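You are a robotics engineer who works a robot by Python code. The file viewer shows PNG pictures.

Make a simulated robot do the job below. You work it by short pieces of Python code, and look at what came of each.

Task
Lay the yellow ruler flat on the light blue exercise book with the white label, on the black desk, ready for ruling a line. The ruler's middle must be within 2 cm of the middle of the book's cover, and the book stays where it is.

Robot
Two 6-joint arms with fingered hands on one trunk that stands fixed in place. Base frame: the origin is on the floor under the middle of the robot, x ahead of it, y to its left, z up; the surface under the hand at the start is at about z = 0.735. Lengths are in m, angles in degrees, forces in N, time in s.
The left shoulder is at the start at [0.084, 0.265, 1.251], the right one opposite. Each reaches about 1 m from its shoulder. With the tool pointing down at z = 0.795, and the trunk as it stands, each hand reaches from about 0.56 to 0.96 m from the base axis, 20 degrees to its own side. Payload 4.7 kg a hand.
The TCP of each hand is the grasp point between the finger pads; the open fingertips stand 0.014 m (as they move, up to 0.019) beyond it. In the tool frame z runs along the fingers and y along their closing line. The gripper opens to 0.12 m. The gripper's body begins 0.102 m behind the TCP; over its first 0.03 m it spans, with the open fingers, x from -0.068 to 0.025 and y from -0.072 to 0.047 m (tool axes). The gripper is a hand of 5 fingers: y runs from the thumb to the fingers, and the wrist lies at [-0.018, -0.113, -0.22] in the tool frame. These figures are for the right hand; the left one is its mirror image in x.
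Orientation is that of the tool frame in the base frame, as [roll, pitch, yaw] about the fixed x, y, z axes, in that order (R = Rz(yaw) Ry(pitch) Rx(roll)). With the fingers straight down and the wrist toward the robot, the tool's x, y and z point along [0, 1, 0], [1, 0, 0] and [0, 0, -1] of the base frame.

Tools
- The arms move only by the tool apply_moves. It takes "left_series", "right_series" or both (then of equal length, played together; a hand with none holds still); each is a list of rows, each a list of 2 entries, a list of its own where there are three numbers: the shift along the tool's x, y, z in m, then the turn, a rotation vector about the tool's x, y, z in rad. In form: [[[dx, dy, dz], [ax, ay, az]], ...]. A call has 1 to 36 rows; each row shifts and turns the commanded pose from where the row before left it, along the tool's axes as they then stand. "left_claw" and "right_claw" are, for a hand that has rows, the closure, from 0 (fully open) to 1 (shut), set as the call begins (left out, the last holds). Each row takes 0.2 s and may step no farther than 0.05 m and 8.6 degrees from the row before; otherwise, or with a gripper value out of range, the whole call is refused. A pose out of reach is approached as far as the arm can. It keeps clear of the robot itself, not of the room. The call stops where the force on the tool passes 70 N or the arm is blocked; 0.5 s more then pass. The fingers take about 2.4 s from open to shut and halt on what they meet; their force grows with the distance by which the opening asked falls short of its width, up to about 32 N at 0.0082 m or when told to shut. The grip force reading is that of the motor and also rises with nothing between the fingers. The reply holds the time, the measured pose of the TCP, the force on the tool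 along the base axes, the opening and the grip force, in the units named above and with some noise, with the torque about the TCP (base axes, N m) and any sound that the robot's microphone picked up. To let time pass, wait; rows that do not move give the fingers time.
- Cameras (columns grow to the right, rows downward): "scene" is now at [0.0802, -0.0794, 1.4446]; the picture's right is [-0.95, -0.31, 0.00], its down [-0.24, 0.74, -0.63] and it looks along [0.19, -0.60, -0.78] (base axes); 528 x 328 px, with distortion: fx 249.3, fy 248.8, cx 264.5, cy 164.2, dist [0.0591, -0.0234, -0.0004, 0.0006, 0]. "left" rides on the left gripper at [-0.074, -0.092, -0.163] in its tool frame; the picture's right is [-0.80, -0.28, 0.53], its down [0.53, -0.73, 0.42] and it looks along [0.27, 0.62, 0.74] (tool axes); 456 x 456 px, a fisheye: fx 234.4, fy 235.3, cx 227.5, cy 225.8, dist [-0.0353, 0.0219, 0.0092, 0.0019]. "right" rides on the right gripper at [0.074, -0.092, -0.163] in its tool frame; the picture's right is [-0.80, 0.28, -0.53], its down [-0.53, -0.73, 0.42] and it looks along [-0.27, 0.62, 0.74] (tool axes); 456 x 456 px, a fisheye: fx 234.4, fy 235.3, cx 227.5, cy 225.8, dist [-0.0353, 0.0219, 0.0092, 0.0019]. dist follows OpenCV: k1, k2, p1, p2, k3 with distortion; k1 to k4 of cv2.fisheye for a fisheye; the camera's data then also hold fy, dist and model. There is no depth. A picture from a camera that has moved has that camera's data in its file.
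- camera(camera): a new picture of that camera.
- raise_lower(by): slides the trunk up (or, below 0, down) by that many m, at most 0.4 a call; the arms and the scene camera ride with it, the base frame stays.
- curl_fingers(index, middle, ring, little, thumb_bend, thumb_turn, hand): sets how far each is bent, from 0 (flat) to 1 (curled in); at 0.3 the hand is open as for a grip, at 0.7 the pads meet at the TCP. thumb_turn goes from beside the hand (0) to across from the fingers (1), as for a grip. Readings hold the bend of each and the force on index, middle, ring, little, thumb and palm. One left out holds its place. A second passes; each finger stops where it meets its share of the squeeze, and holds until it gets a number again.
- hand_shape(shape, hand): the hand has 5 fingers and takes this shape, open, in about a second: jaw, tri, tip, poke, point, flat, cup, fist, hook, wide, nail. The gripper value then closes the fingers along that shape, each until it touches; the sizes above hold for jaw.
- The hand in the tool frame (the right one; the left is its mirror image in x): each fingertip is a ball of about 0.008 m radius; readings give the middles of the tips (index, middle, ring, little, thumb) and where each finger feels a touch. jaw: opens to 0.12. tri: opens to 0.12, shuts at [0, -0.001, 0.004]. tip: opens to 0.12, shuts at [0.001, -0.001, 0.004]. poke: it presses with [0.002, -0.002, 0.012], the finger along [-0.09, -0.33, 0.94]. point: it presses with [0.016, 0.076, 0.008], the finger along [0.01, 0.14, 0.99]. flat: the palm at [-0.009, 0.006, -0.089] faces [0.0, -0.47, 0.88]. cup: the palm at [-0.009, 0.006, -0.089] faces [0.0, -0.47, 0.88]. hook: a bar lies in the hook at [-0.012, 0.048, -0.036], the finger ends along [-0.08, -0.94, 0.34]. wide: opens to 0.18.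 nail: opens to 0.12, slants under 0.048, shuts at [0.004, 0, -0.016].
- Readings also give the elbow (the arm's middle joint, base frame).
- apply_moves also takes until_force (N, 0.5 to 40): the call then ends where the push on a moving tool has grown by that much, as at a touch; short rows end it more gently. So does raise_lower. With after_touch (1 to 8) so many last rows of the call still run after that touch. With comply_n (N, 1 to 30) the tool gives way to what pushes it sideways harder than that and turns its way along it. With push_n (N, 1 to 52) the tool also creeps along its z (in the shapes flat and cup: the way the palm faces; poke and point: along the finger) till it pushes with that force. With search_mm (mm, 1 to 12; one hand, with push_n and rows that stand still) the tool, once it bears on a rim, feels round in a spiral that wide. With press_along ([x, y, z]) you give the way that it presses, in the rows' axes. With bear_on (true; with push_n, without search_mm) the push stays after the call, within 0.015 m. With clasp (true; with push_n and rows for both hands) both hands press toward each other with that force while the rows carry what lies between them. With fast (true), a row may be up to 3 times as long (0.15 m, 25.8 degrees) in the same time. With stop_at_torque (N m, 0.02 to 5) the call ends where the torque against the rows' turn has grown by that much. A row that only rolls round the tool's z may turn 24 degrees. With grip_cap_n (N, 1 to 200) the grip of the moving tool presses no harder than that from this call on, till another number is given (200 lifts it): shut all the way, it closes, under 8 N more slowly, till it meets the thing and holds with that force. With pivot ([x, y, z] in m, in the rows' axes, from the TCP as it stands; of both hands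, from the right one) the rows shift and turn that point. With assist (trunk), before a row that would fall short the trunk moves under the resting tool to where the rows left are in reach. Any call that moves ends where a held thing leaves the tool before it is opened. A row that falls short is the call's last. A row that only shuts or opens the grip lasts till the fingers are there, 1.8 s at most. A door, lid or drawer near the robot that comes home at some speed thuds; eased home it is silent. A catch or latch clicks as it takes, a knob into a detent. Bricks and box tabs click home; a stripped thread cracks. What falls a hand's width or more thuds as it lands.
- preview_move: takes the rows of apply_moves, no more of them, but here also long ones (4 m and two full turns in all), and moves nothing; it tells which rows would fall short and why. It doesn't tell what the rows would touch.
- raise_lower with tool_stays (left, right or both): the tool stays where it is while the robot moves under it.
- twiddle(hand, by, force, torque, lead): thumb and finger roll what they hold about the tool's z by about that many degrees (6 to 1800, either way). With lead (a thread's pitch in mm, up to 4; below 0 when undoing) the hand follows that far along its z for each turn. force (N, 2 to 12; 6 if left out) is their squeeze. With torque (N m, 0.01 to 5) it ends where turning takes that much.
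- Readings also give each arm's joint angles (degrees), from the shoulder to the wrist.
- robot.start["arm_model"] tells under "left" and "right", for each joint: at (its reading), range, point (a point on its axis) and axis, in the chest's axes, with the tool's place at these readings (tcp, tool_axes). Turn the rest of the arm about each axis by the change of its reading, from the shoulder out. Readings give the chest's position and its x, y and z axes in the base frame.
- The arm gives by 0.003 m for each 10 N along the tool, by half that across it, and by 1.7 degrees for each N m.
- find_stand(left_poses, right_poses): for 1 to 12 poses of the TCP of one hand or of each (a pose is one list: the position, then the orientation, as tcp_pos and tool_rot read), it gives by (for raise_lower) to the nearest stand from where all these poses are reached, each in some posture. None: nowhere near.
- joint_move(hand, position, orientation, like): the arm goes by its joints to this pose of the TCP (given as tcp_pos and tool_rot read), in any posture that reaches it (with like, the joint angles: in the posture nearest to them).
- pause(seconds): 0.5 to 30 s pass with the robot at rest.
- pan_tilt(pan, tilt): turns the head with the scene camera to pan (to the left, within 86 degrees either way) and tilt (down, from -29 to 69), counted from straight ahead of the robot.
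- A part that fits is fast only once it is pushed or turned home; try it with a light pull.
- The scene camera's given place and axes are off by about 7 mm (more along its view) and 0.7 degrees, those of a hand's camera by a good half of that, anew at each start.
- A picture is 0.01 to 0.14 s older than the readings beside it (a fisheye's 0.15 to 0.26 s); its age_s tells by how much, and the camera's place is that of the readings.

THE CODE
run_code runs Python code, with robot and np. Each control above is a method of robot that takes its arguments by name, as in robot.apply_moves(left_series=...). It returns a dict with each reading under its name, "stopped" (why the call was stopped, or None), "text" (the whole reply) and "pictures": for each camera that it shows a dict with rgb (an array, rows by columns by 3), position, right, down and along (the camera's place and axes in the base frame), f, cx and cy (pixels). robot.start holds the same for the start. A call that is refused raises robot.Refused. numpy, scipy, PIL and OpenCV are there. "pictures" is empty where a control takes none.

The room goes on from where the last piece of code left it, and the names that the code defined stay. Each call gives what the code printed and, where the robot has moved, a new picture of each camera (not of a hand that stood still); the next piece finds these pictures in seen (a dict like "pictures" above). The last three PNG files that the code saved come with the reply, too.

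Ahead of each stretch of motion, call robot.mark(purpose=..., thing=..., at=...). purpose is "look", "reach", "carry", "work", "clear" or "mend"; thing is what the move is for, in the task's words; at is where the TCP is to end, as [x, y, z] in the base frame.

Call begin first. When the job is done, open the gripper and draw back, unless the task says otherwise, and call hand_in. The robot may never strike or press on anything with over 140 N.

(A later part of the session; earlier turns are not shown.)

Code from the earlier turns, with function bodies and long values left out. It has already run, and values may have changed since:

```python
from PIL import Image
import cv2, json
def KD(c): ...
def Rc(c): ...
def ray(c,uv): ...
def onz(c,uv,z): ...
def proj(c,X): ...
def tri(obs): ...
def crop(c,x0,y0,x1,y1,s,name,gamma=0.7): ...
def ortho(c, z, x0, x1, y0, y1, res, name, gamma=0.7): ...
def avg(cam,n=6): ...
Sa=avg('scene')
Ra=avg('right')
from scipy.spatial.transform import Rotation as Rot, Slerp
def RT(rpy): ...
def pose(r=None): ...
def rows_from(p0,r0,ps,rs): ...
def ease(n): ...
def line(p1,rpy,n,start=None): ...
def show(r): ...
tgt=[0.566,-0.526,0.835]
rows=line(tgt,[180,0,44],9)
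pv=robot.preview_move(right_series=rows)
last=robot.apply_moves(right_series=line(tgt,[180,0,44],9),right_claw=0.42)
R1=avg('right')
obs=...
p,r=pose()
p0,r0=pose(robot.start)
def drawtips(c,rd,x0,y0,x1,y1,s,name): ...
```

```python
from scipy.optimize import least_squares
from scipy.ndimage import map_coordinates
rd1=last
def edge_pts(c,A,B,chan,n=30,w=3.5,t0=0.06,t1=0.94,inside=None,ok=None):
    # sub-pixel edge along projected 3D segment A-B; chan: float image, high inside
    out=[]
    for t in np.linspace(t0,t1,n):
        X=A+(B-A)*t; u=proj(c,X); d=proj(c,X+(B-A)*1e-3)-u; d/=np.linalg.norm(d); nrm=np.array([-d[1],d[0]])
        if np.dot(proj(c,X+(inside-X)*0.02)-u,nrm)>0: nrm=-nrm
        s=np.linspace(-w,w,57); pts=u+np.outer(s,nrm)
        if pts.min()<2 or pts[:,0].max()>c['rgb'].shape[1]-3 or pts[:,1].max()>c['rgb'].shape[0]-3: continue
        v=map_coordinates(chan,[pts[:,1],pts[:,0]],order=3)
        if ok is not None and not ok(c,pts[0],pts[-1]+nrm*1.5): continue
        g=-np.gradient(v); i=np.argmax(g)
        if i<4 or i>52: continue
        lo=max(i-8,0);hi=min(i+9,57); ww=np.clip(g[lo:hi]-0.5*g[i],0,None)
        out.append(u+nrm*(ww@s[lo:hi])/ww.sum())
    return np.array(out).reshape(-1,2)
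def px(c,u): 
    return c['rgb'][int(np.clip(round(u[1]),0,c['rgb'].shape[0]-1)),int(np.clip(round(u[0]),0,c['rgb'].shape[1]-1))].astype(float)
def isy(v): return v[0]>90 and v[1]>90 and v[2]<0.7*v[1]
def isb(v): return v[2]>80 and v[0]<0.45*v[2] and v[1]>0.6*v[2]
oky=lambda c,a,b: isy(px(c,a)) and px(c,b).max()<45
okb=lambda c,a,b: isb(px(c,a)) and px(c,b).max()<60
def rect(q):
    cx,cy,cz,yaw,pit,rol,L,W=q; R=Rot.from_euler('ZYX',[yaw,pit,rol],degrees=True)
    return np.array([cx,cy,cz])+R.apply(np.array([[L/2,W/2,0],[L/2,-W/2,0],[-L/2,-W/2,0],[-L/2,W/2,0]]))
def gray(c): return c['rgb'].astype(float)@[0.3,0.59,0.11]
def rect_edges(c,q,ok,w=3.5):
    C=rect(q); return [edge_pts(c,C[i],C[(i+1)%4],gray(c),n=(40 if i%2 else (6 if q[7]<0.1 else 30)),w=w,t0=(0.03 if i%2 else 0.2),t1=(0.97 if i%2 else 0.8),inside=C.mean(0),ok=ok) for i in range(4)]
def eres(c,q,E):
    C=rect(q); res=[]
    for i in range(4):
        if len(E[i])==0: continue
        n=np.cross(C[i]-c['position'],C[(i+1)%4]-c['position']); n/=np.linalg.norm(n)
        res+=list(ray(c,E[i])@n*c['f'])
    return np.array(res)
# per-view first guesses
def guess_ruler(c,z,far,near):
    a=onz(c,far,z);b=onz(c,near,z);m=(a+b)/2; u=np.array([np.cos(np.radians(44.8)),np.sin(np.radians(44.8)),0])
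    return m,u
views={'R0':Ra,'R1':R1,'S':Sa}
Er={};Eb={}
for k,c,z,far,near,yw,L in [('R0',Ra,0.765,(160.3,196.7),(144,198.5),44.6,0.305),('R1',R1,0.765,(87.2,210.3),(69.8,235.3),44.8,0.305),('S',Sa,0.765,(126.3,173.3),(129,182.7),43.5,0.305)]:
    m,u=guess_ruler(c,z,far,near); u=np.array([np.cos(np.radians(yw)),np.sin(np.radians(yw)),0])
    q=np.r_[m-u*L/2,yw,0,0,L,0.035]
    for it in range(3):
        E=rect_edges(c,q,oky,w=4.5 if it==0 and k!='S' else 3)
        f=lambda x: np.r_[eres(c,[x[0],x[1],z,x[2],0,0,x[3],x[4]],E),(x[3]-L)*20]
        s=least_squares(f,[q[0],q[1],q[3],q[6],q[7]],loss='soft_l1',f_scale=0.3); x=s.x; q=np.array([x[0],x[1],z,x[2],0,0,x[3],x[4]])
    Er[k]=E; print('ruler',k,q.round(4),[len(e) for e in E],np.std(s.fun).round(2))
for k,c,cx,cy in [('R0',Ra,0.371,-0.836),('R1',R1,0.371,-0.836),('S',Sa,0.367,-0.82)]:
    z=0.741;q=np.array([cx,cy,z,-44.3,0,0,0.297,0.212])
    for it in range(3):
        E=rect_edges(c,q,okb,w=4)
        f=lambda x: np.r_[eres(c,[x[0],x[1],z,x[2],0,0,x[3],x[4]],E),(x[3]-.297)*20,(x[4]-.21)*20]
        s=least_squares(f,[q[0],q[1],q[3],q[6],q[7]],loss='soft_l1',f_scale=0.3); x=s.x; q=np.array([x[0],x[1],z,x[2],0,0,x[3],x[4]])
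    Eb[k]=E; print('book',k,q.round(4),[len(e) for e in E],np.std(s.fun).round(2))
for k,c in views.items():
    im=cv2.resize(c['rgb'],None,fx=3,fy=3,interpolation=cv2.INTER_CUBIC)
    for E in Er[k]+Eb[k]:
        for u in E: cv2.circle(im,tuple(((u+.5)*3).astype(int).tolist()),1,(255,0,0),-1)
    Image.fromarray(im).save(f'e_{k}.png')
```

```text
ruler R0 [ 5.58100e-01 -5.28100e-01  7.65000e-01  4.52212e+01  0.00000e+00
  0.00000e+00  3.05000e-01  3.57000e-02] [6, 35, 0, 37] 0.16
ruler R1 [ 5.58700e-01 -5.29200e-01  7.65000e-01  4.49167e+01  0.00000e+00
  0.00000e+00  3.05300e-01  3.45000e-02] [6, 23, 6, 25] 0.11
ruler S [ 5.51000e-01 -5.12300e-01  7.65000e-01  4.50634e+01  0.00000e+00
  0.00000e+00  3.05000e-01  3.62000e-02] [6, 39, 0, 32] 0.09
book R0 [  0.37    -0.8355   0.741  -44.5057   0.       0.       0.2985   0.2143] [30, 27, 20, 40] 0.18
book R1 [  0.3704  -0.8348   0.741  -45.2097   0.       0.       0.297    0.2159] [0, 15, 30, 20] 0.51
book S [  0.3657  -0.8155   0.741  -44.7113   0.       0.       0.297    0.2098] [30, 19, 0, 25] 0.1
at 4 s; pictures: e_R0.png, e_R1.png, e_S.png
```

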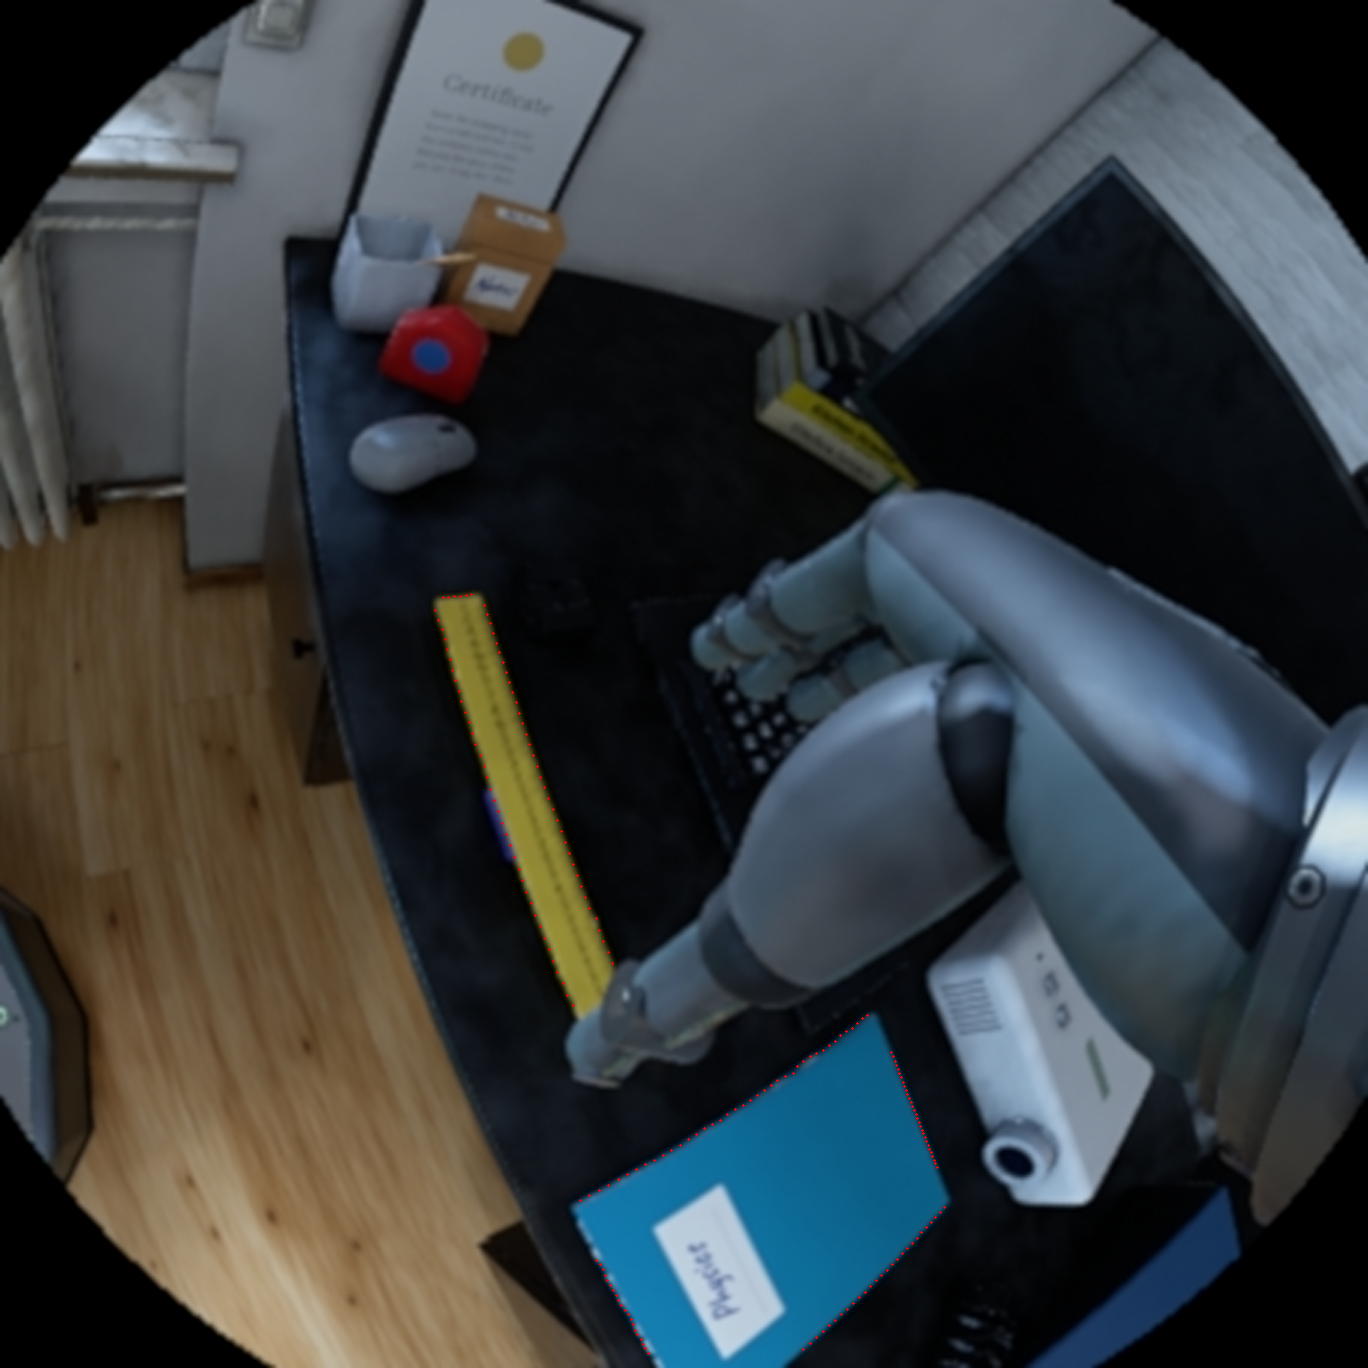

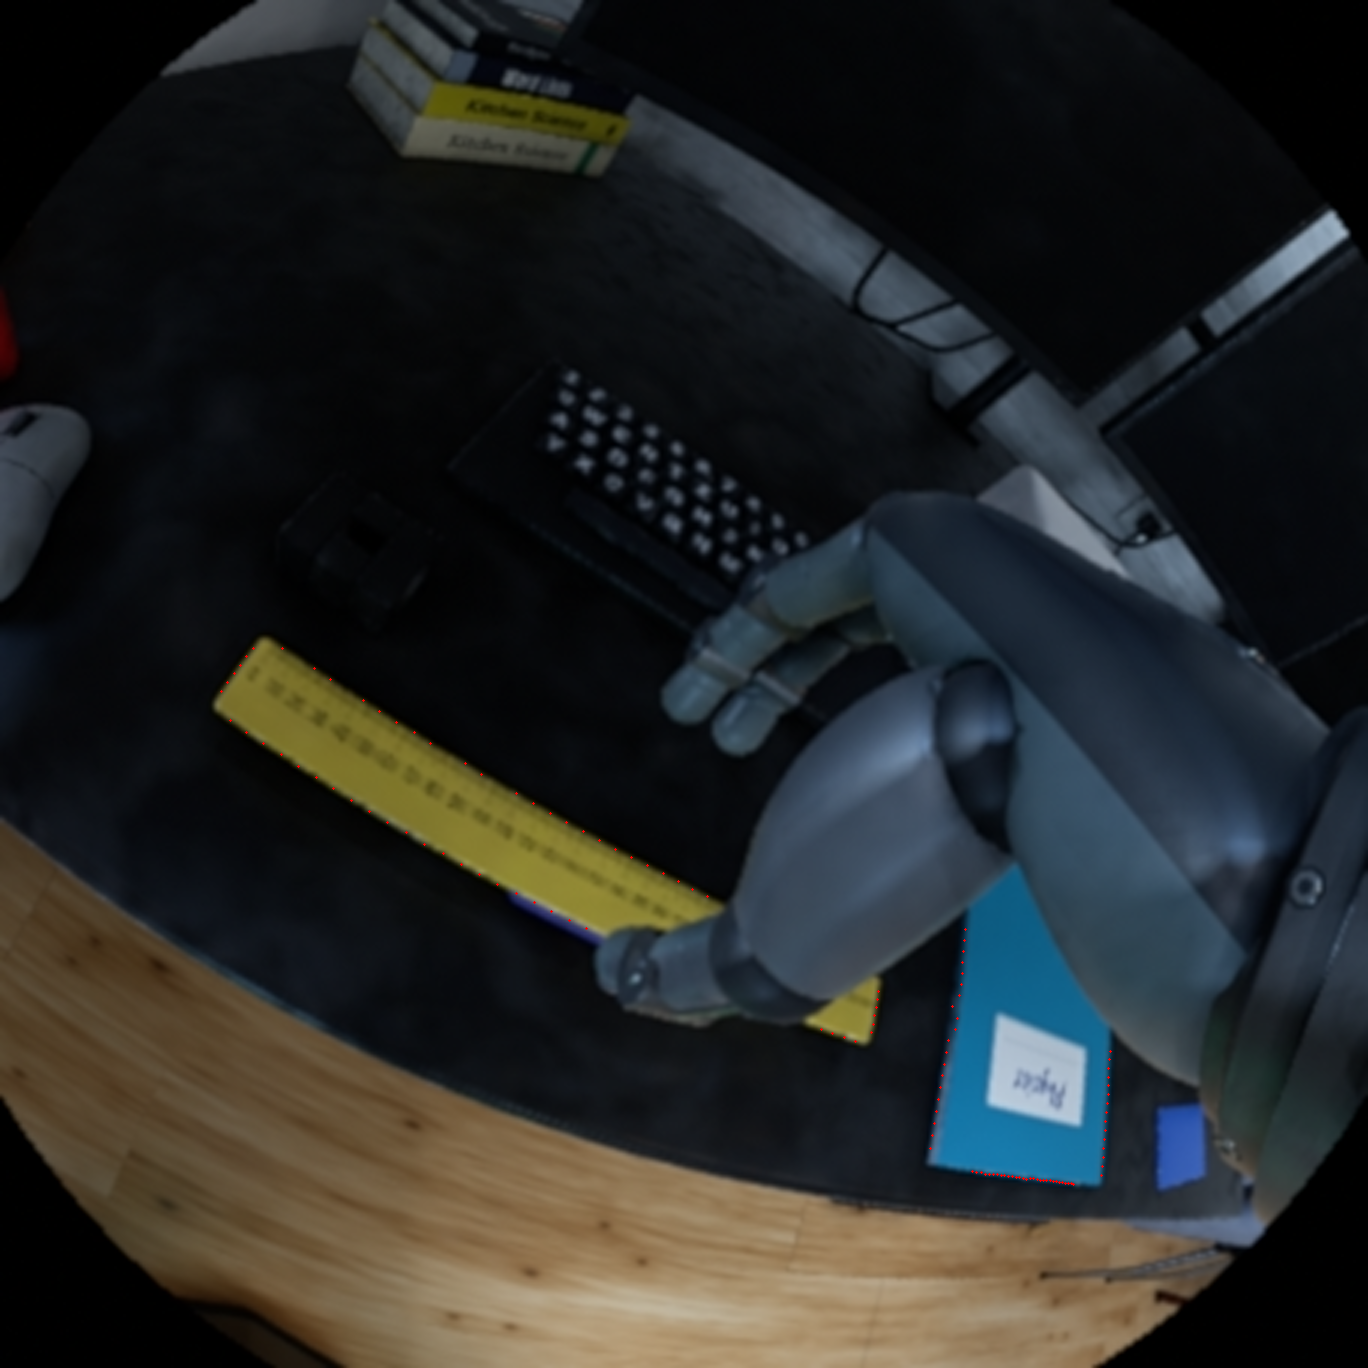

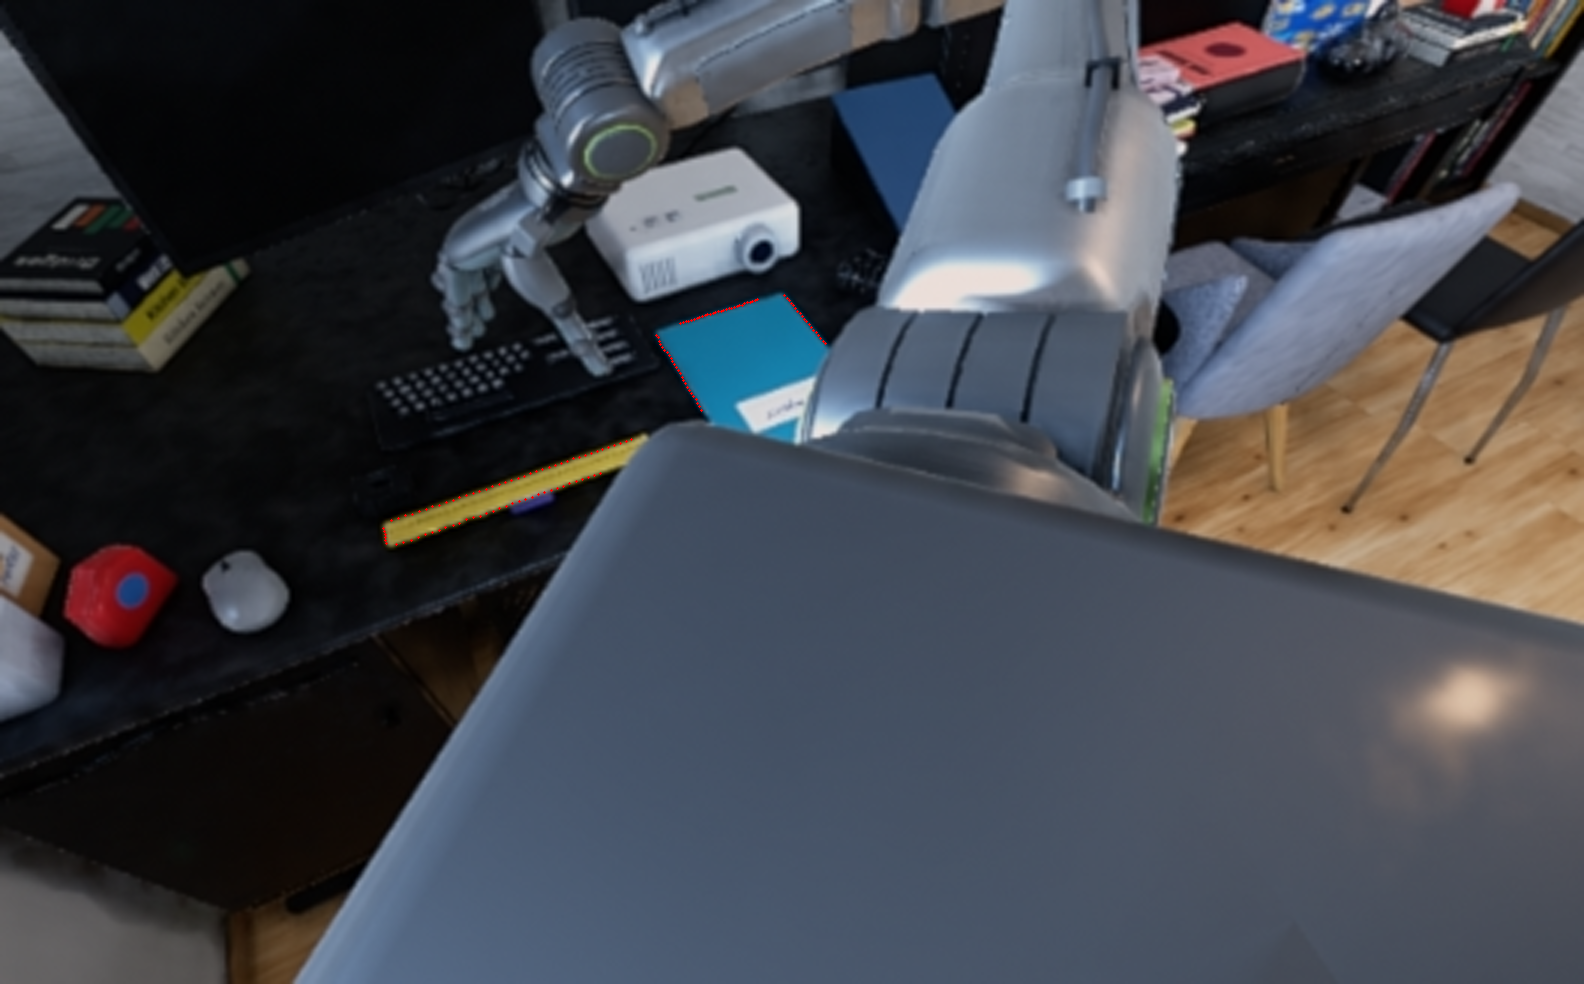

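```python
np.set_printoptions(suppress=True,linewidth=150)
def pert(c,d):
    R=Rc(c); c2=dict(c); R2=R@Rot.from_rotvec(np.radians(d[3:6])).as_matrix()
    c2['position']=np.array(c['position'])+R@d[:3]; c2['right'],c2['down'],c2['along']=R2.T; return c2
lab=[obs[k][:2] for k in ['label far +x','label near +x','label far -x','label near -x']]
tipobs=[(R1,rd1,0,(228.3,233.2)),(R1,rd1,1,(244.6,243.6))]
def joint(hand_views,verbose=True):
    nv=len(hand_views)
    def f(x):
        q=x[:8]; dh=x[8:14]; zb=x[14]; bias=x[15]; ds=x[16:22]; qb=np.r_[x[22],x[23],zb,x[24],0,0,x[25],x[26]]
        res=[dh[:3]/0.003,dh[3:]/0.35,ds[:3]/0.007,ds[3:]/0.7,[(bias-0.3)/0.3,q[4]/1,q[5]/1,(zb-0.741)/0.004]]
        cams={}
        for i,(k,c) in enumerate(hand_views.items()):
            dv=x[27+6*i:33+6*i]; res+=[dv[:3]/0.0004,dv[3:]/0.08]
            cams[k]=pert(pert(c,dh),dv)
        cams['S']=pert(Sa,ds)
        for k,c in cams.items():
            e=eres(c,q,Er[k]); res.append((e+sg*bias)/0.5)
        for k in ['R0','S']:
            res.append((eres(cams[k],qb,Eb[k])+sg*bias)/1.0)
        for o in lab:
            X=onz(cams['R0'],o[0][1],zb); res.append((proj(cams['R1'],X)-o[1][1])/0.5)
        for o in ['label far +x','label near +x']:
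            X=onz(cams['R0'],obs[o][0][1],zb); res.append((proj(cams['S'],X)-obs[o][2][1])/0.5)
        for c,rd,i,uv in tipobs:
            p,r=pose(rd); res.append((proj(pert(c,dh),p+r.apply(rd['right_fingertips'][i]))-uv)/0.8)
        return np.concatenate([np.ravel(a) for a in res])
    x0=np.r_[0.5585,-0.5288,0.765,45,0,0,0.305,0.033,np.zeros(6),0.741,0.3,np.zeros(6),0.37,-0.8355,-44.5,0.297,0.21,np.zeros(6*nv)]
    s=least_squares(f,x0,loss='soft_l1',x_scale='jac')
    sd=np.sqrt(np.diag(np.linalg.inv(s.jac.T@s.jac)))
    if verbose:
        print('ruler',s.x[:8].round(4),'\n sd',sd[:8].round(4)); print('hand mount',s.x[8:14].round(4),'zb',s.x[14].round(4),sd[14].round(4),'bias',s.x[15].round(2))
        print('scene',s.x[16:22].round(4),'book',s.x[22:27].round(4),'cost',s.cost.round(1))
    return s.x
# sign: residual of a point outside the rectangle
qq=[0.5585,-0.5288,0.765,45,0,0,0.305,0.033]; qq2=list(qq); qq2[7]=0.030
sg=-np.sign(np.mean(eres(R1,qq2,Er['R1'])-eres(R1,qq,Er['R1']))); print(sg)
x=joint({'R0':Ra,'R1':R1})
# number spacing on the scale
u=np.array([np.cos(np.radians(x[3])),np.sin(np.radians(x[3])),0]);v=np.array([u[1],-u[0],0])
c=pert(R1,x[8:14])
ss=np.arange(0.165,-0.165,-0.00025);tt=np.arange(0.03,-0.035,-0.00025)
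G=x[:3]+ss[None,:,None]*u+tt[:,None,None]*v
uv=proj(c,G.reshape(-1,3)).reshape(len(tt),len(ss),2).astype(np.float32)
im=cv2.remap(R1['rgb'],uv[...,0],uv[...,1],cv2.INTER_CUBIC); Image.fromarray(np.clip(im*1.6,0,255).astype(np.uint8)).save('a.png')
prof=im[(tt<0.005)&(tt>0)].astype(float).mean((0,2)); m=(ss<0.135)&(ss>-0.03); pr=prof[m]-np.polyval(np.polyfit(ss[m],prof[m],3),ss[m])
per=np.arange(0.009,0.011,0.00001); print('period',per[np.argmax([abs(pr@np.exp(2j*np.pi*ss[m]/p)) for p in per])])
```

```text
1.0
ruler [ 0.5589 -0.5317  0.7585 44.9128  0.2197  0.2431  0.3149  0.0352] 
 sd [0.0011 0.0021 0.0035 0.3774 0.4983 0.9675 0.0047 0.0007]
hand mount [-0.0008  0.0001 -0.0022  0.0276  0.1806  0.0115] zb 0.7418 0.0024 bias 0.25
scene [ 0.0005 -0.0004 -0.0049  0.6284  0.2229  0.1525] book [  0.3682  -0.8363 -44.8085   0.2984   0.213 ] cost 13.5
period 0.010119999999999954
at 4 s; pictures: a.png
```

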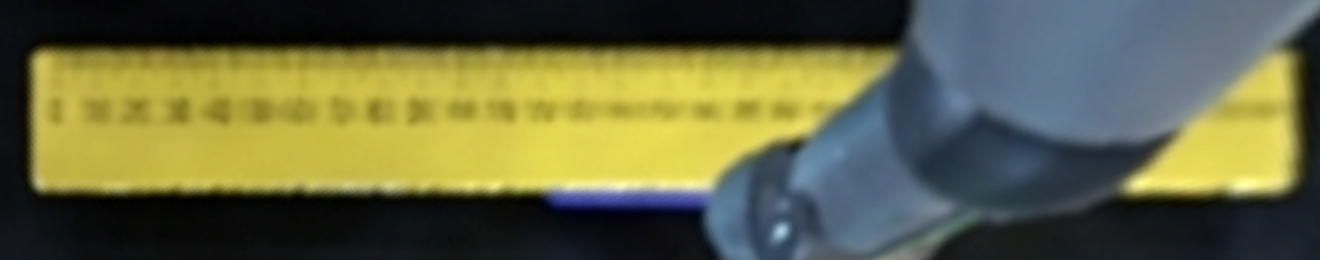

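```python
print(robot.preview_move(right_series=[[[0,0,0],[0,0,0]]]))
p,r=pose(); print([(p+r.apply(t)).round(4) for t in last['right_fingertips']])
G=np.array([0.5588,-0.5303,0.7655])+0.001*np.array([0.707,-0.707,0])
print(G)
print(robot.preview_move(right_series=line(G,[180,0,44.9],6))['text'])
print([(G+RT([180,0,44.9]).apply(t)).round(4) for t in last['right_fingertips']])
```

```text
{'stopped': None, 'text': 'every row is in reach\nright fingertips at the last pose, as now bent (base frame): [[0.601, -0.549, 0.833], [0.587, -0.563, 0.833], [0.537, -0.54, 0.904], [0.525, -0.549, 0.911], [0.534, -0.493, 0.834]]', 'every row is in reach': '', 'right fingertips at the last pose, as now bent (base frame)': [[0.601, -0.549, 0.833], [0.587, -0.563, 0.833], [0.537, -0.54, 0.904], [0.525, -0.549, 0.911], [0.534, -0.493, 0.834]], 'pictures': {}}
[array([ 0.6003, -0.5491,  0.833 ]), array([ 0.5864, -0.5631,  0.8326]), array([ 0.5367, -0.5408,  0.9032]), array([ 0.5253, -0.5492,  0.911 ]), array([ 0.5324, -0.4935,  0.834 ])]
[ 0.559507 -0.531007  0.7655  ]
every row is in reach
right fingertips at the last pose, as now bent (base frame): [[0.597, -0.554, 0.761], [0.583, -0.568, 0.761], [0.533, -0.546, 0.832], [0.522, -0.555, 0.839], [0.529, -0.499, 0.762]]
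[array([ 0.5963, -0.5542,  0.7606]), array([ 0.5826, -0.5683,  0.7603]), array([ 0.533 , -0.5464,  0.8311]), array([ 0.5217, -0.555 ,  0.8389]), array([ 0.5277, -0.4994,  0.7618])]
at 4 s; pictures: scene
```

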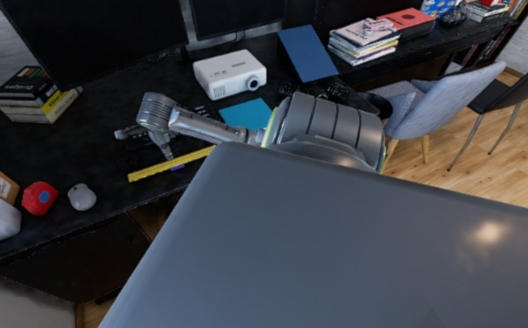

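```python
robot.mark(purpose='reach',thing='yellow ruler',at=G.round(4).tolist())
last=robot.apply_moves(right_series=line(G-[0.0007,0,0],[180,0,44.9],6),right_claw=0.53); show(last)
R2=avg('right'); rd2=last
q=np.array([0.5588,-0.5303,0.761,44.9,0,0,0.311,0.035]); z=0.761
for it in range(3):
    E=rect_edges(R2,q,oky,w=5)
    f=lambda x: np.r_[eres(R2,[x[0],x[1],z,x[2],0,0,x[3],x[4]],E),(x[3]-.311)*20]
    s=least_squares(f,[q[0],q[1],q[3],q[6],q[7]],loss='soft_l1',f_scale=0.3); x=s.x; q=np.array([x[0],x[1],z,x[2],0,0,x[3],x[4]])
Er['R2']=E; print(q.round(4),[len(e) for e in E])
x=joint({'R0':Ra,'R1':R1,'R2':R2})
def scale_period(c,x,name):
    u=np.array([np.cos(np.radians(x[3])),np.sin(np.radians(x[3])),0]);v=np.array([u[1],-u[0],0])
    ss=np.arange(0.165,-0.165,-0.00025);tt=np.arange(0.04,-0.04,-0.00025)
    G=x[:3]+ss[None,:,None]*u+tt[:,None,None]*v
    uv=proj(c,G.reshape(-1,3)).reshape(len(tt),len(ss),2).astype(np.float32)
    im=cv2.remap(c['rgb'],uv[...,0],uv[...,1],cv2.INTER_CUBIC); Image.fromarray(np.clip(im*1.5,0,255).astype(np.uint8)).save(name)
    prof=im[(tt<0.005)&(tt>0)].astype(float).mean((0,2)); m=(ss<0.135)&(ss>0.0); pr=prof[m]-np.polyval(np.polyfit(ss[m],prof[m],3),ss[m])
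    per=np.arange(0.009,0.011,0.00001); return per[np.argmax([abs(pr@np.exp(2j*np.pi*ss[m]/p)) for p in per])]
print(scale_period(pert(R2,x[8:14]),x,'a.png'))
drawtips(R2,last,130,200,320,370,6,'b.png')
```

```text
{'stopped': None, 'clock': 5.8, 'right_tcp_pos': [0.558, -0.5309, 0.7635], 'right_tool_rot': [-179.8, 0.2, 44.7], 'right_ft_force': [-0.2, 0.4, 0.0], 'right_torque': [0.0, 0.02, -0.01], 'right_grip_width': 0.0549, 'right_finger_force': 0.0, 'right_shape': 'tri', 'right_bend': [0.52, 0.52, 0.95, 0.96, 0.52, 1.0], 'right_finger forces': [0.1, 0.0, 0.0, 0.0, 0.0, 0.0], 'right_fingertips': [[0.0102, 0.0362, 0.0036], [-0.0102, 0.0358, 0.0054], [-0.0311, -0.0095, -0.0657], [-0.0429, -0.0102, -0.0741], [0.0, -0.0368, 0.0048]], 'right_joint angles': [6.4, 34.7, 0.0, 106.7, 6.5, -87.8, 52.4], 'right_elbow': [0.15, -0.5036, 0.9014], "right joints allow a turn about the tool's z of": [50.0, -160.0]}
[ 0.5606 -0.5309  0.761  44.909   0.      0.      0.3058  0.0346] [6, 27, 6, 26]
ruler [ 0.5594 -0.5327  0.7575 44.9743  0.0148  0.225   0.3172  0.0355] 
 sd [0.001  0.0022 0.0028 0.3689 0.3914 0.8103 0.0034 0.0005]
hand mount [-0.0015  0.0006 -0.0034  0.153   0.3588  0.0235] zb 0.7417 0.0023 bias 0.25
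scene [ 0.0013  0.002  -0.0071  0.7559  0.2012  0.2226] book [  0.3683  -0.8376 -44.9097   0.2998   0.2135] cost 19.6
0.010149999999999952
at 6 s; pictures: scene, right, a.png, b.png
```

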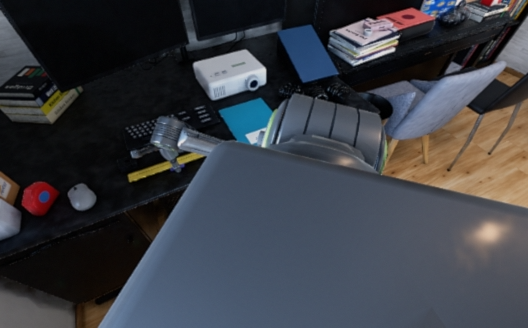

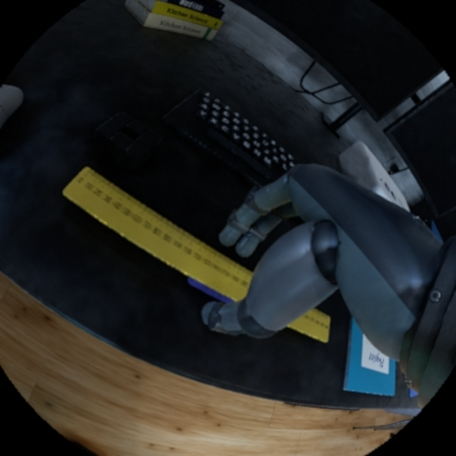

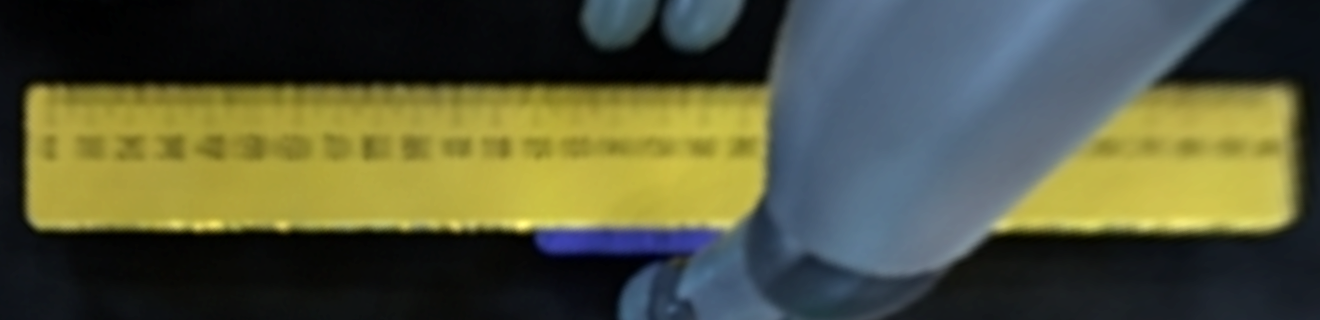

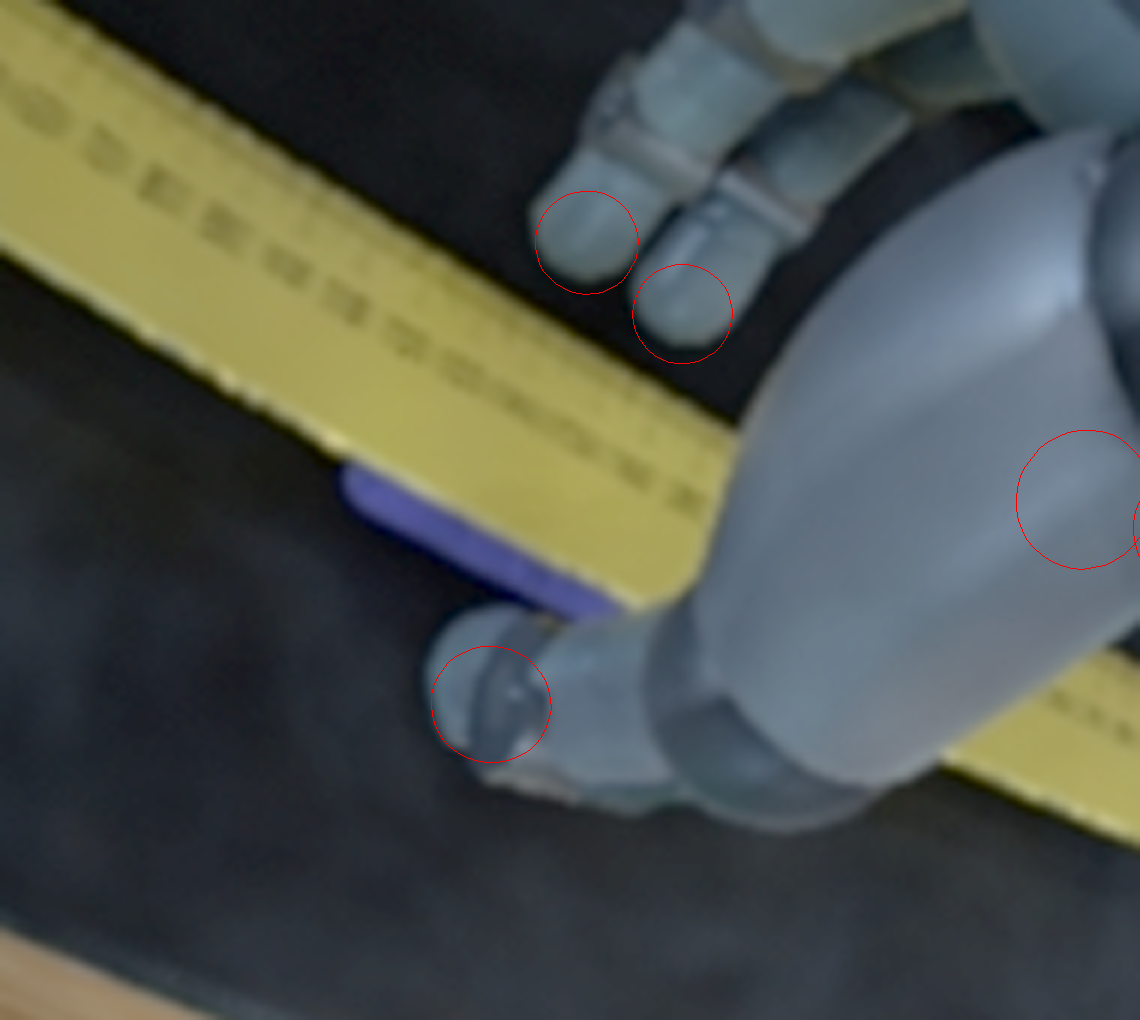

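```python
rr=robot.camera(camera='right'); print(rr['text'])
def cam_in_tool(c,rd):
    p,r=pose(rd); return r.inv().apply(c['position']-p).round(4), r.inv().apply(c['along']).round(4), r.inv().apply(c['right']).round(4)
print(cam_in_tool(Ra,robot.start));print(cam_in_tool(R1,rd1));print(cam_in_tool(R2,rd2));print(cam_in_tool(last['pictures']['right'],rd2))
print(R2['position'],last['pictures']['right']['position'],seen['right']['position'])
```

```text
taken
(array([ 0.073 , -0.0904, -0.1641]), array([-0.2646,  0.6199,  0.7387]), array([-0.8035,  0.2819, -0.5244]))
(array([ 0.0743, -0.0918, -0.1633]), array([-0.2679,  0.6192,  0.7381]), array([-0.8033,  0.2793, -0.5259]))
(array([ 0.0746, -0.0899, -0.1629]), array([-0.2639,  0.6223,  0.737 ]), array([-0.8054,  0.2784, -0.5233]))
Traceback (most recent call last):
  File "code12", line 5, in <module>
    print(cam_in_tool(Ra,robot.start));print(cam_in_tool(R1,rd1));print(cam_in_tool(R2,rd2));print(cam_in_tool(last['pictures']['right'],rd2))
                                                                                                               ~~~~~~~~~~~~~~~~^^^^^^^^^
KeyError: 'right'
at 6 s; pictures: none, as the robot has not moved
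```

```python
pp,r_=pose(rd1); Tc=r_.inv().apply(R1['position']-pp); Rct=r_.inv().as_matrix()@Rc(R1)
def pose_cam(c):
    R=Rot.from_matrix(Rc(c)@Rct.T); return c['position']-R.apply(Tc),R
for c,rd in [(Ra,robot.start),(R1,rd1),(R2,rd2)]:
    p,r=pose_cam(c); print(p.round(4),r.as_euler('xyz',degrees=True).round(2),rd['right_tcp_pos'],rd['right_tool_rot'])
p,r=pose_cam(R2)
cc=pert(R2,x[8:14])
for dz in [0,0.0025]:
    m=onz(cc,proj(cc,x[:3]),x[2]+dz); print('ruler middle in tool',r.inv().apply(m-p).round(4))
m=np.array([0.5606,-0.5309,0.761]);print(r.inv().apply(m-p).round(4))
for t in rd2['right_fingertips']: print(proj(R2,p+r.apply(t)).round(1),proj(cc,p+r.apply(t)).round(1))
```

```text
[ 0.4776 -0.526   0.9957] [-179.89   -0.11   90.17] [0.476, -0.5253, 0.995] [-179.9, 0.0, 90.0]
[ 0.5638 -0.5255  0.8378] [179.9  -0.3  44.2] [0.5638, -0.5255, 0.8378] [179.9, -0.3, 44.2]
[ 0.5606 -0.5319  0.7632] [179.99  -0.06  44.77] [0.558, -0.5309, 0.7635] [-179.8, 0.2, 44.7]
ruler middle in tool [-0.0014 -0.0002  0.0057]
ruler middle in tool [-0.0003 -0.0016  0.0032]
[ 0.0007 -0.0007  0.0022]
[226.9 237.3] [227.1 237.1]
[242.8 249.2] [242.6 248.9]
[309.2 279.6] [308.3 278.2]
[328.5 283.9] [327.1 282.4]
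[210.9 313.7] [211.6 312.2]
at 6 s; pictures: none, as the robot has not moved
```

```python
robot.mark(purpose='reach',thing='yellow ruler',at=[0.5605,-0.532,0.763])
last=robot.apply_moves(right_series=[[[0,0,0],[0,0,0]]],right_claw=1.0,grip_cap_n=8); print(last['text'])
R3=avg('right',3); rd3=last
crop(R3,50,150,350,370,4,'a.png',0.6)
```

```text
clock: 7.4
left_tcp_pos: [0.7283, 0.265, 0.9346]
left_tool_rot: [-179.9, 0.0, 90.0]
left_ft_force: [0.1, -0.1, -0.5]
left_mean force: [0.09, 0.13, -0.02]
left_torque: [-0.01, -0.01, 0.03]
left_grip_width: 0.1196
left_finger_force: 0.1
left_shape: jaw
left_bend: [0.3, 0.3, 0.3, 0.3, 0.3, 0.97]
left_finger forces: [0.1, 0.0, 0.0, 0.1, 0.1, 0.1]
left_fingertips: [[-0.0068, 0.0678, 0.0039], [0.013, 0.0686, 0.005], [0.033, 0.069, -0.0001], [0.0509, 0.067, -0.022], [-0.0007, -0.0695, 0.0022]]
left_joint angles: [37.8, 15.7, 0.0, 100.7, 12.3, -100.0, 12.7]
left_elbow: [0.3706, 0.3458, 0.9425]
right_tcp_pos: [0.558, -0.5309, 0.7639]
right_tool_rot: [-179.8, 0.2, 44.7]
right_ft_force: [-0.9, 0.2, -0.5]
right_mean force: [0.41, 0.02, 0.1]
right_torque: [-0.01, 0.02, -0.03]
right_grip_width: 0.0316
right_finger_force: 8.5
right_shape: tri
right_bend: [0.59, 0.6, 0.96, 0.97, 0.59, 1.0]
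right_finger forces: [1.1, 3.0, 0.0, 0.1, 4.2, 0.1]
right_fingertips: [[0.0095, 0.0253, 0.0051], [-0.0104, 0.0229, 0.0052], [-0.03, -0.008, -0.0675], [-0.0429, -0.0088, -0.0753], [0.0009, -0.0249, 0.0031]]
right_touch: [[0.011, 0.0177, 0.0053], [-0.0101, 0.0177, 0.0048], -, -, [-0.0001, -0.0165, 0.0027]]
right_joint angles: [6.5, 34.7, 0.0, 106.7, 6.6, -87.8, 52.4]
right_elbow: [0.15, -0.5036, 0.9014]
right joints allow a turn about the tool's z of: [50.0, -160.0]
trunk travel left (down, up): [-0.723, 0.217]
chest position: [0.0044, -0.0013, 1.2465]
chest axes: [[1.0, 0.0, -0.0038], [0.0, 1.0, 0.0009], [0.0038, -0.0009, 1.0]]
head pan, tilt: [-71.9, 50.9]
at 7 s; pictures: scene, right, a.png
```

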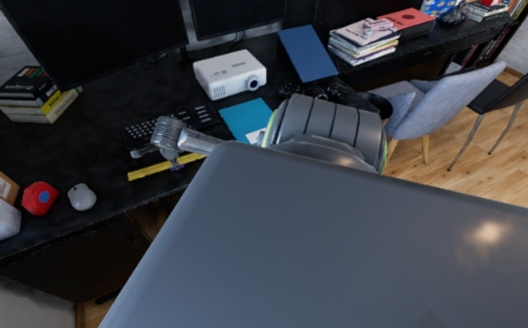

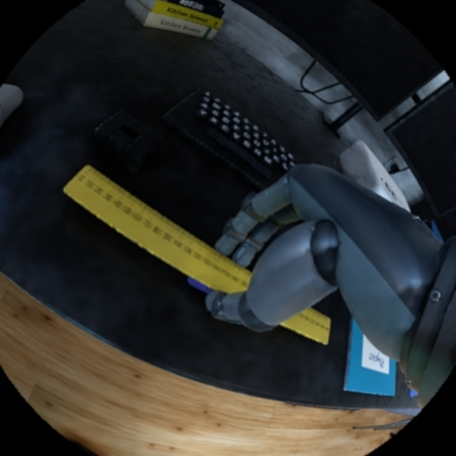

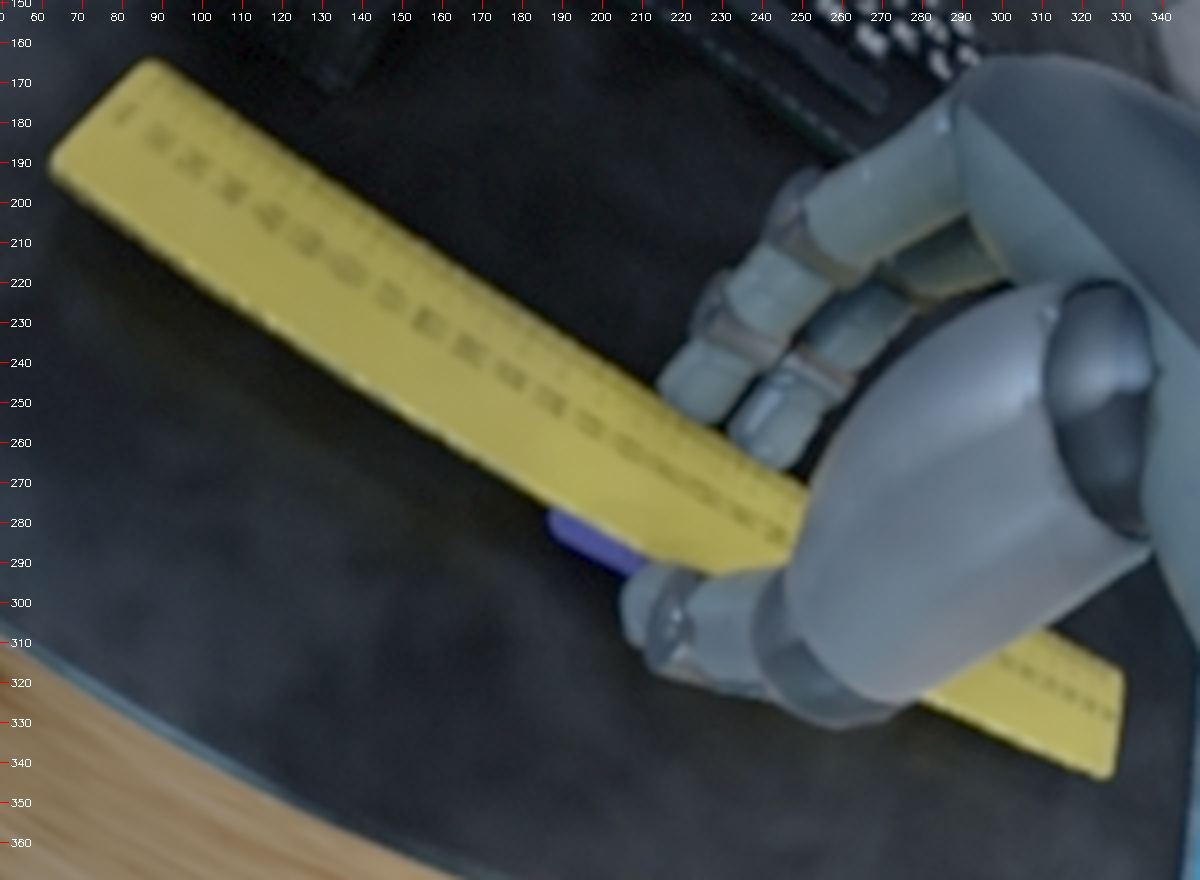

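```python
p,r=pose()
B=np.array([0.369,-0.8362])
print(robot.preview_move(right_series=[[[0,0,-0.045],[0,0,0]],[r.inv().apply([B[0]-p[0],B[1]-p[1],0]).tolist(),[0,0,0]],[[0,0,0.058],[0,0,0]]])['text'])
robot.mark(purpose='carry',thing='yellow ruler',at=[0.558,-0.531,0.804])
last=robot.apply_moves(right_series=[[[0,0,-d],[0,0,0]] for d in (0.004,0.008,0.011,0.011,0.006)]); show(last)
R4=avg('right',3); rd4=last
crop(R4,50,150,350,370,4,'a.png',0.6)
```

```text
every row is in reach
right fingertips at the last pose, as now bent (base frame): [[0.396, -0.847, 0.748], [0.38, -0.86, 0.748], [0.344, -0.851, 0.821], [0.334, -0.86, 0.829], [0.355, -0.819, 0.75]]
{'stopped': None, 'clock': 8.9, 'right_tcp_pos': [0.5588, -0.5291, 0.8048], 'right_tool_rot': [-179.8, 0.2, 44.7], 'right_ft_force': [-0.4, 0.5, 0.4], 'right_torque': [-0.02, -0.02, 0.02], 'right_grip_width': 0.0294, 'right_finger_force': 8.6, 'right_shape': 'tri', 'right_bend': [0.6, 0.6, 1.0, 1.0, 0.6, 1.0], 'right_finger forces': [2.9, 4.2, 0.1, 0.0, 7.3, 0.0], 'right_fingertips': [[0.0098, 0.0222, 0.0052], [-0.0104, 0.0229, 0.0052], [-0.03, -0.0049, -0.0783], [-0.0441, -0.0075, -0.0838], [0.0007, -0.0249, 0.005]], 'right_touch': [[0.0111, 0.0173, 0.0043], [-0.0097, 0.0159, 0.0043], None, None, [0.0002, -0.0177, 0.0034]], 'right_joint angles': [8.0, 37.9, 0.0, 111.0, 9.8, -93.5, 53.8], 'right_elbow': [0.1612, -0.5273, 0.9197], "right joints allow a turn about the tool's z of": [30.0, -150.0]}
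at 9 s; pictures: scene, right, a.png
```

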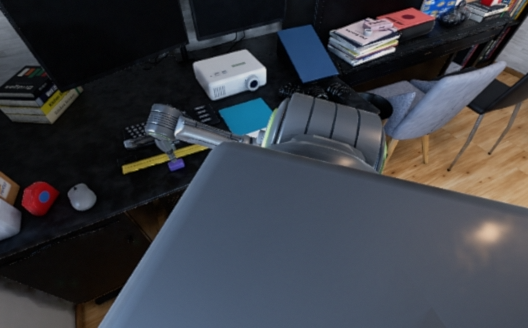

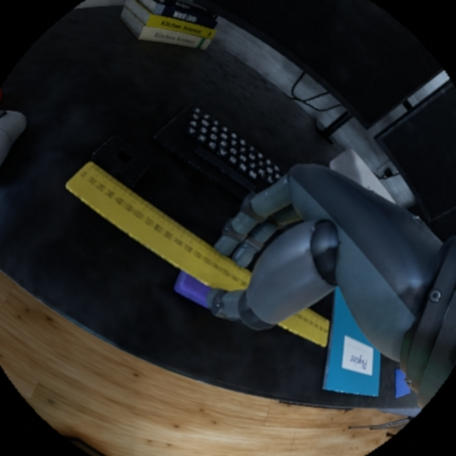

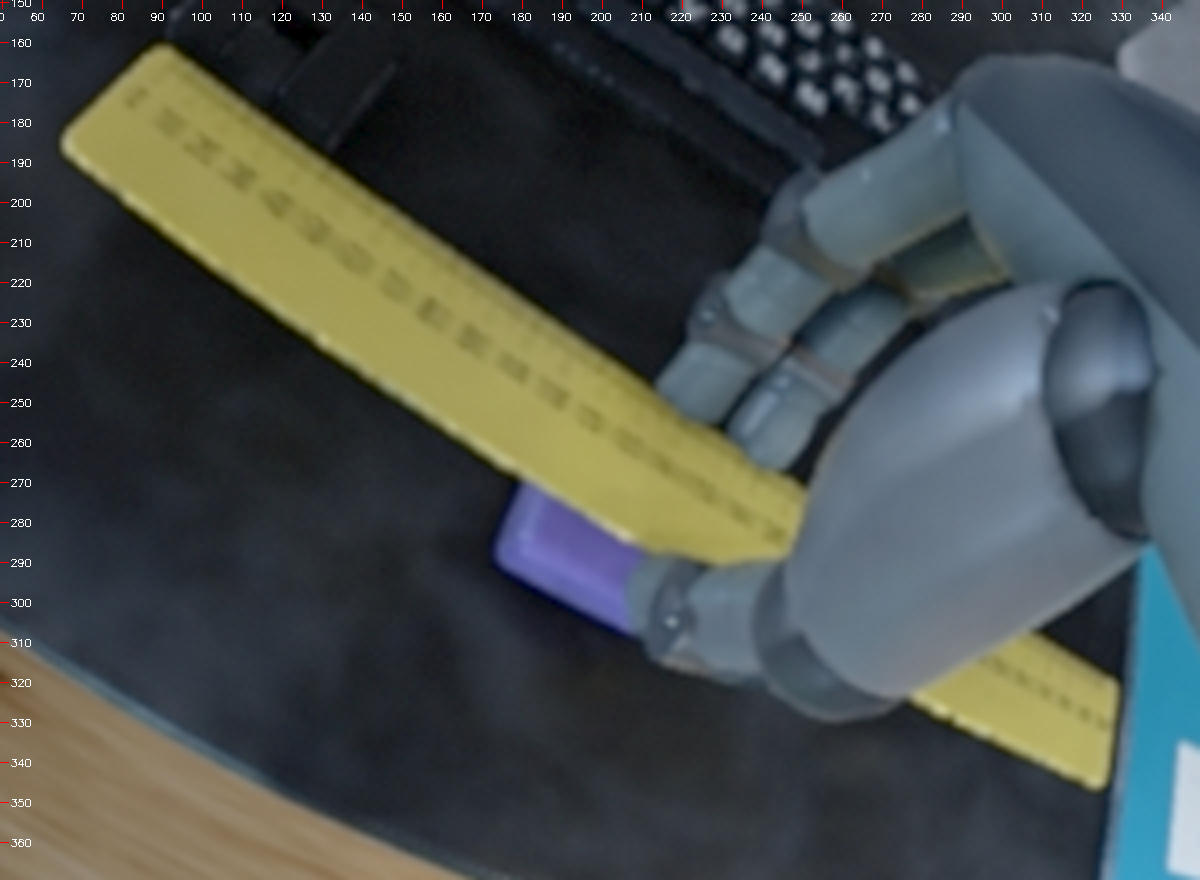

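```python
oky2=lambda c,a,b: isy(px(c,a)) and px(c,b).max()<50
def fit_ruler(c,q0,L=0.3095,W=0.0350,ok=oky2,w=(6,4,3),fixroll=True):
    q=np.array(q0,float)
    for ww in w:
        E=rect_edges(c,q,ok,w=ww)
        f=lambda y: np.r_[eres(c,np.r_[y,L,W],E),(y[5])*0.3]
        s=least_squares(f,q[:6],loss='soft_l1',f_scale=0.3); q=np.r_[s.x,L,W]
    return q,[len(e) for e in E],np.std(s.fun).round(2)
for c,z in [(R2,0.76),(R3,0.76),(R4,0.801)]:
    p,r=pose_cam(c)
    q,n,sd=fit_ruler(c,[p[0],p[1]+0.001,z,45.5,0,0,0.31,0.035]); print(q.round(4),n,sd,'in tool',r.inv().apply(q[:3]-p).round(4),p.round(4),r.as_euler('xyz',degrees=True).round(2))
qh=q.copy()
```

```text
[ 0.561  -0.5321  0.7588 44.8225  0.1899 -0.1973  0.3095  0.035 ] [6, 8, 6, 25] 0.15 in tool [0.0002 0.0004 0.0044] [ 0.5606 -0.5319  0.7632] [179.99  -0.06  44.77]
[ 0.5608 -0.5315  0.7601 44.1601  0.1854 -0.3526  0.3095  0.035 ] [6, 7, 6, 26] 0.13 in tool [ 0.0005 -0.0002  0.0034] [ 0.5606 -0.5319  0.7635] [179.97  -0.06  44.76]
[ 0.5599 -0.53    0.8015 42.8373 -0.6745 -0.2235  0.3095  0.035 ] [6, 7, 0, 25] 0.12 in tool [0.0002 0.0001 0.0031] [ 0.5596 -0.5301  0.8046] [179.93  -0.03  44.61]
at 9 s; pictures: none, as the robot has not moved
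```

```python
p0,r0=pose_cam(R4); p0=(p0+pose()[0])/2
T=np.array([0.3690,-0.8362,0.774]); n=12; s=ease(n); r1=RT([180,0,47.0]); sl=Slerp([0,1],Rot.concatenate([r0,r1]))
ps=[]
for k in s:
    q=p0+(T-p0)*k; q[2]=p0[2]+(T[2]-p0[2])*k**3+0.012*np.sin(np.pi*k); ps.append(q)
rows=rows_from(p0,r0,ps,[sl(min(k,1)) for k in s])
print(max(np.linalg.norm(a[0]) for a in rows), robot.preview_move(right_series=rows)['text'])
robot.mark(purpose='carry',thing='yellow ruler',at=[0.369,-0.836,0.754])
last=robot.apply_moves(right_series=rows); show(last)
R5=avg('right',4); rd5=last
p,r=pose_cam(R5); print(p.round(4),r.as_euler('xyz',degrees=True).round(2))
crop(R5,0,60,456,456,3,'a.png',0.7)
ortho(R5,0.7415,0.1,0.65,-1.1,-0.55,0.0005,'b.png',0.7)
```

```text
0.0385558942082476 every row is in reach
right fingertips at the last pose, as now bent (base frame): [[0.394, -0.846, 0.771], [0.38, -0.861, 0.771], [0.346, -0.857, 0.854], [0.335, -0.866, 0.86], [0.352, -0.821, 0.772]]
{'stopped': None, 'clock': 12.0, 'right_tcp_pos': [0.3704, -0.837, 0.7755], 'right_tool_rot': [-179.8, 0.3, 47.0], 'right_ft_force': [-0.3, 0.0, -0.4], 'right_torque': [-0.01, 0.01, -0.03], 'right_grip_width': 0.0294, 'right_finger_force': 8.0, 'right_shape': 'tri', 'right_bend': [0.6, 0.6, 1.0, 1.0, 0.6, 1.0], 'right_finger forces': [2.8, 4.3, 0.0, 0.1, 6.9, 0.0], 'right_fingertips': [[0.0098, 0.0222, 0.0052], [-0.0104, 0.0229, 0.0052], [-0.03, -0.0049, -0.0783], [-0.0441, -0.0075, -0.0838], [0.0007, -0.0249, 0.005]], 'right_touch': [[0.0105, 0.017, 0.0057], [-0.0098, 0.0161, 0.0046], None, None, [0.0007, -0.0181, 0.0046]], 'right_joint angles': [-24.7, 74.4, 0.0, 85.4, 47.0, -36.7, 50.7], 'right_elbow': [-0.0053, -0.6764, 1.1389], "right joints allow a turn about the tool's z of": [150.0, -10.0]}
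[ 0.3695 -0.8379  0.7754] [-179.9     0.29   46.97]
at 12 s; pictures: scene, right, a.png, b.png
```

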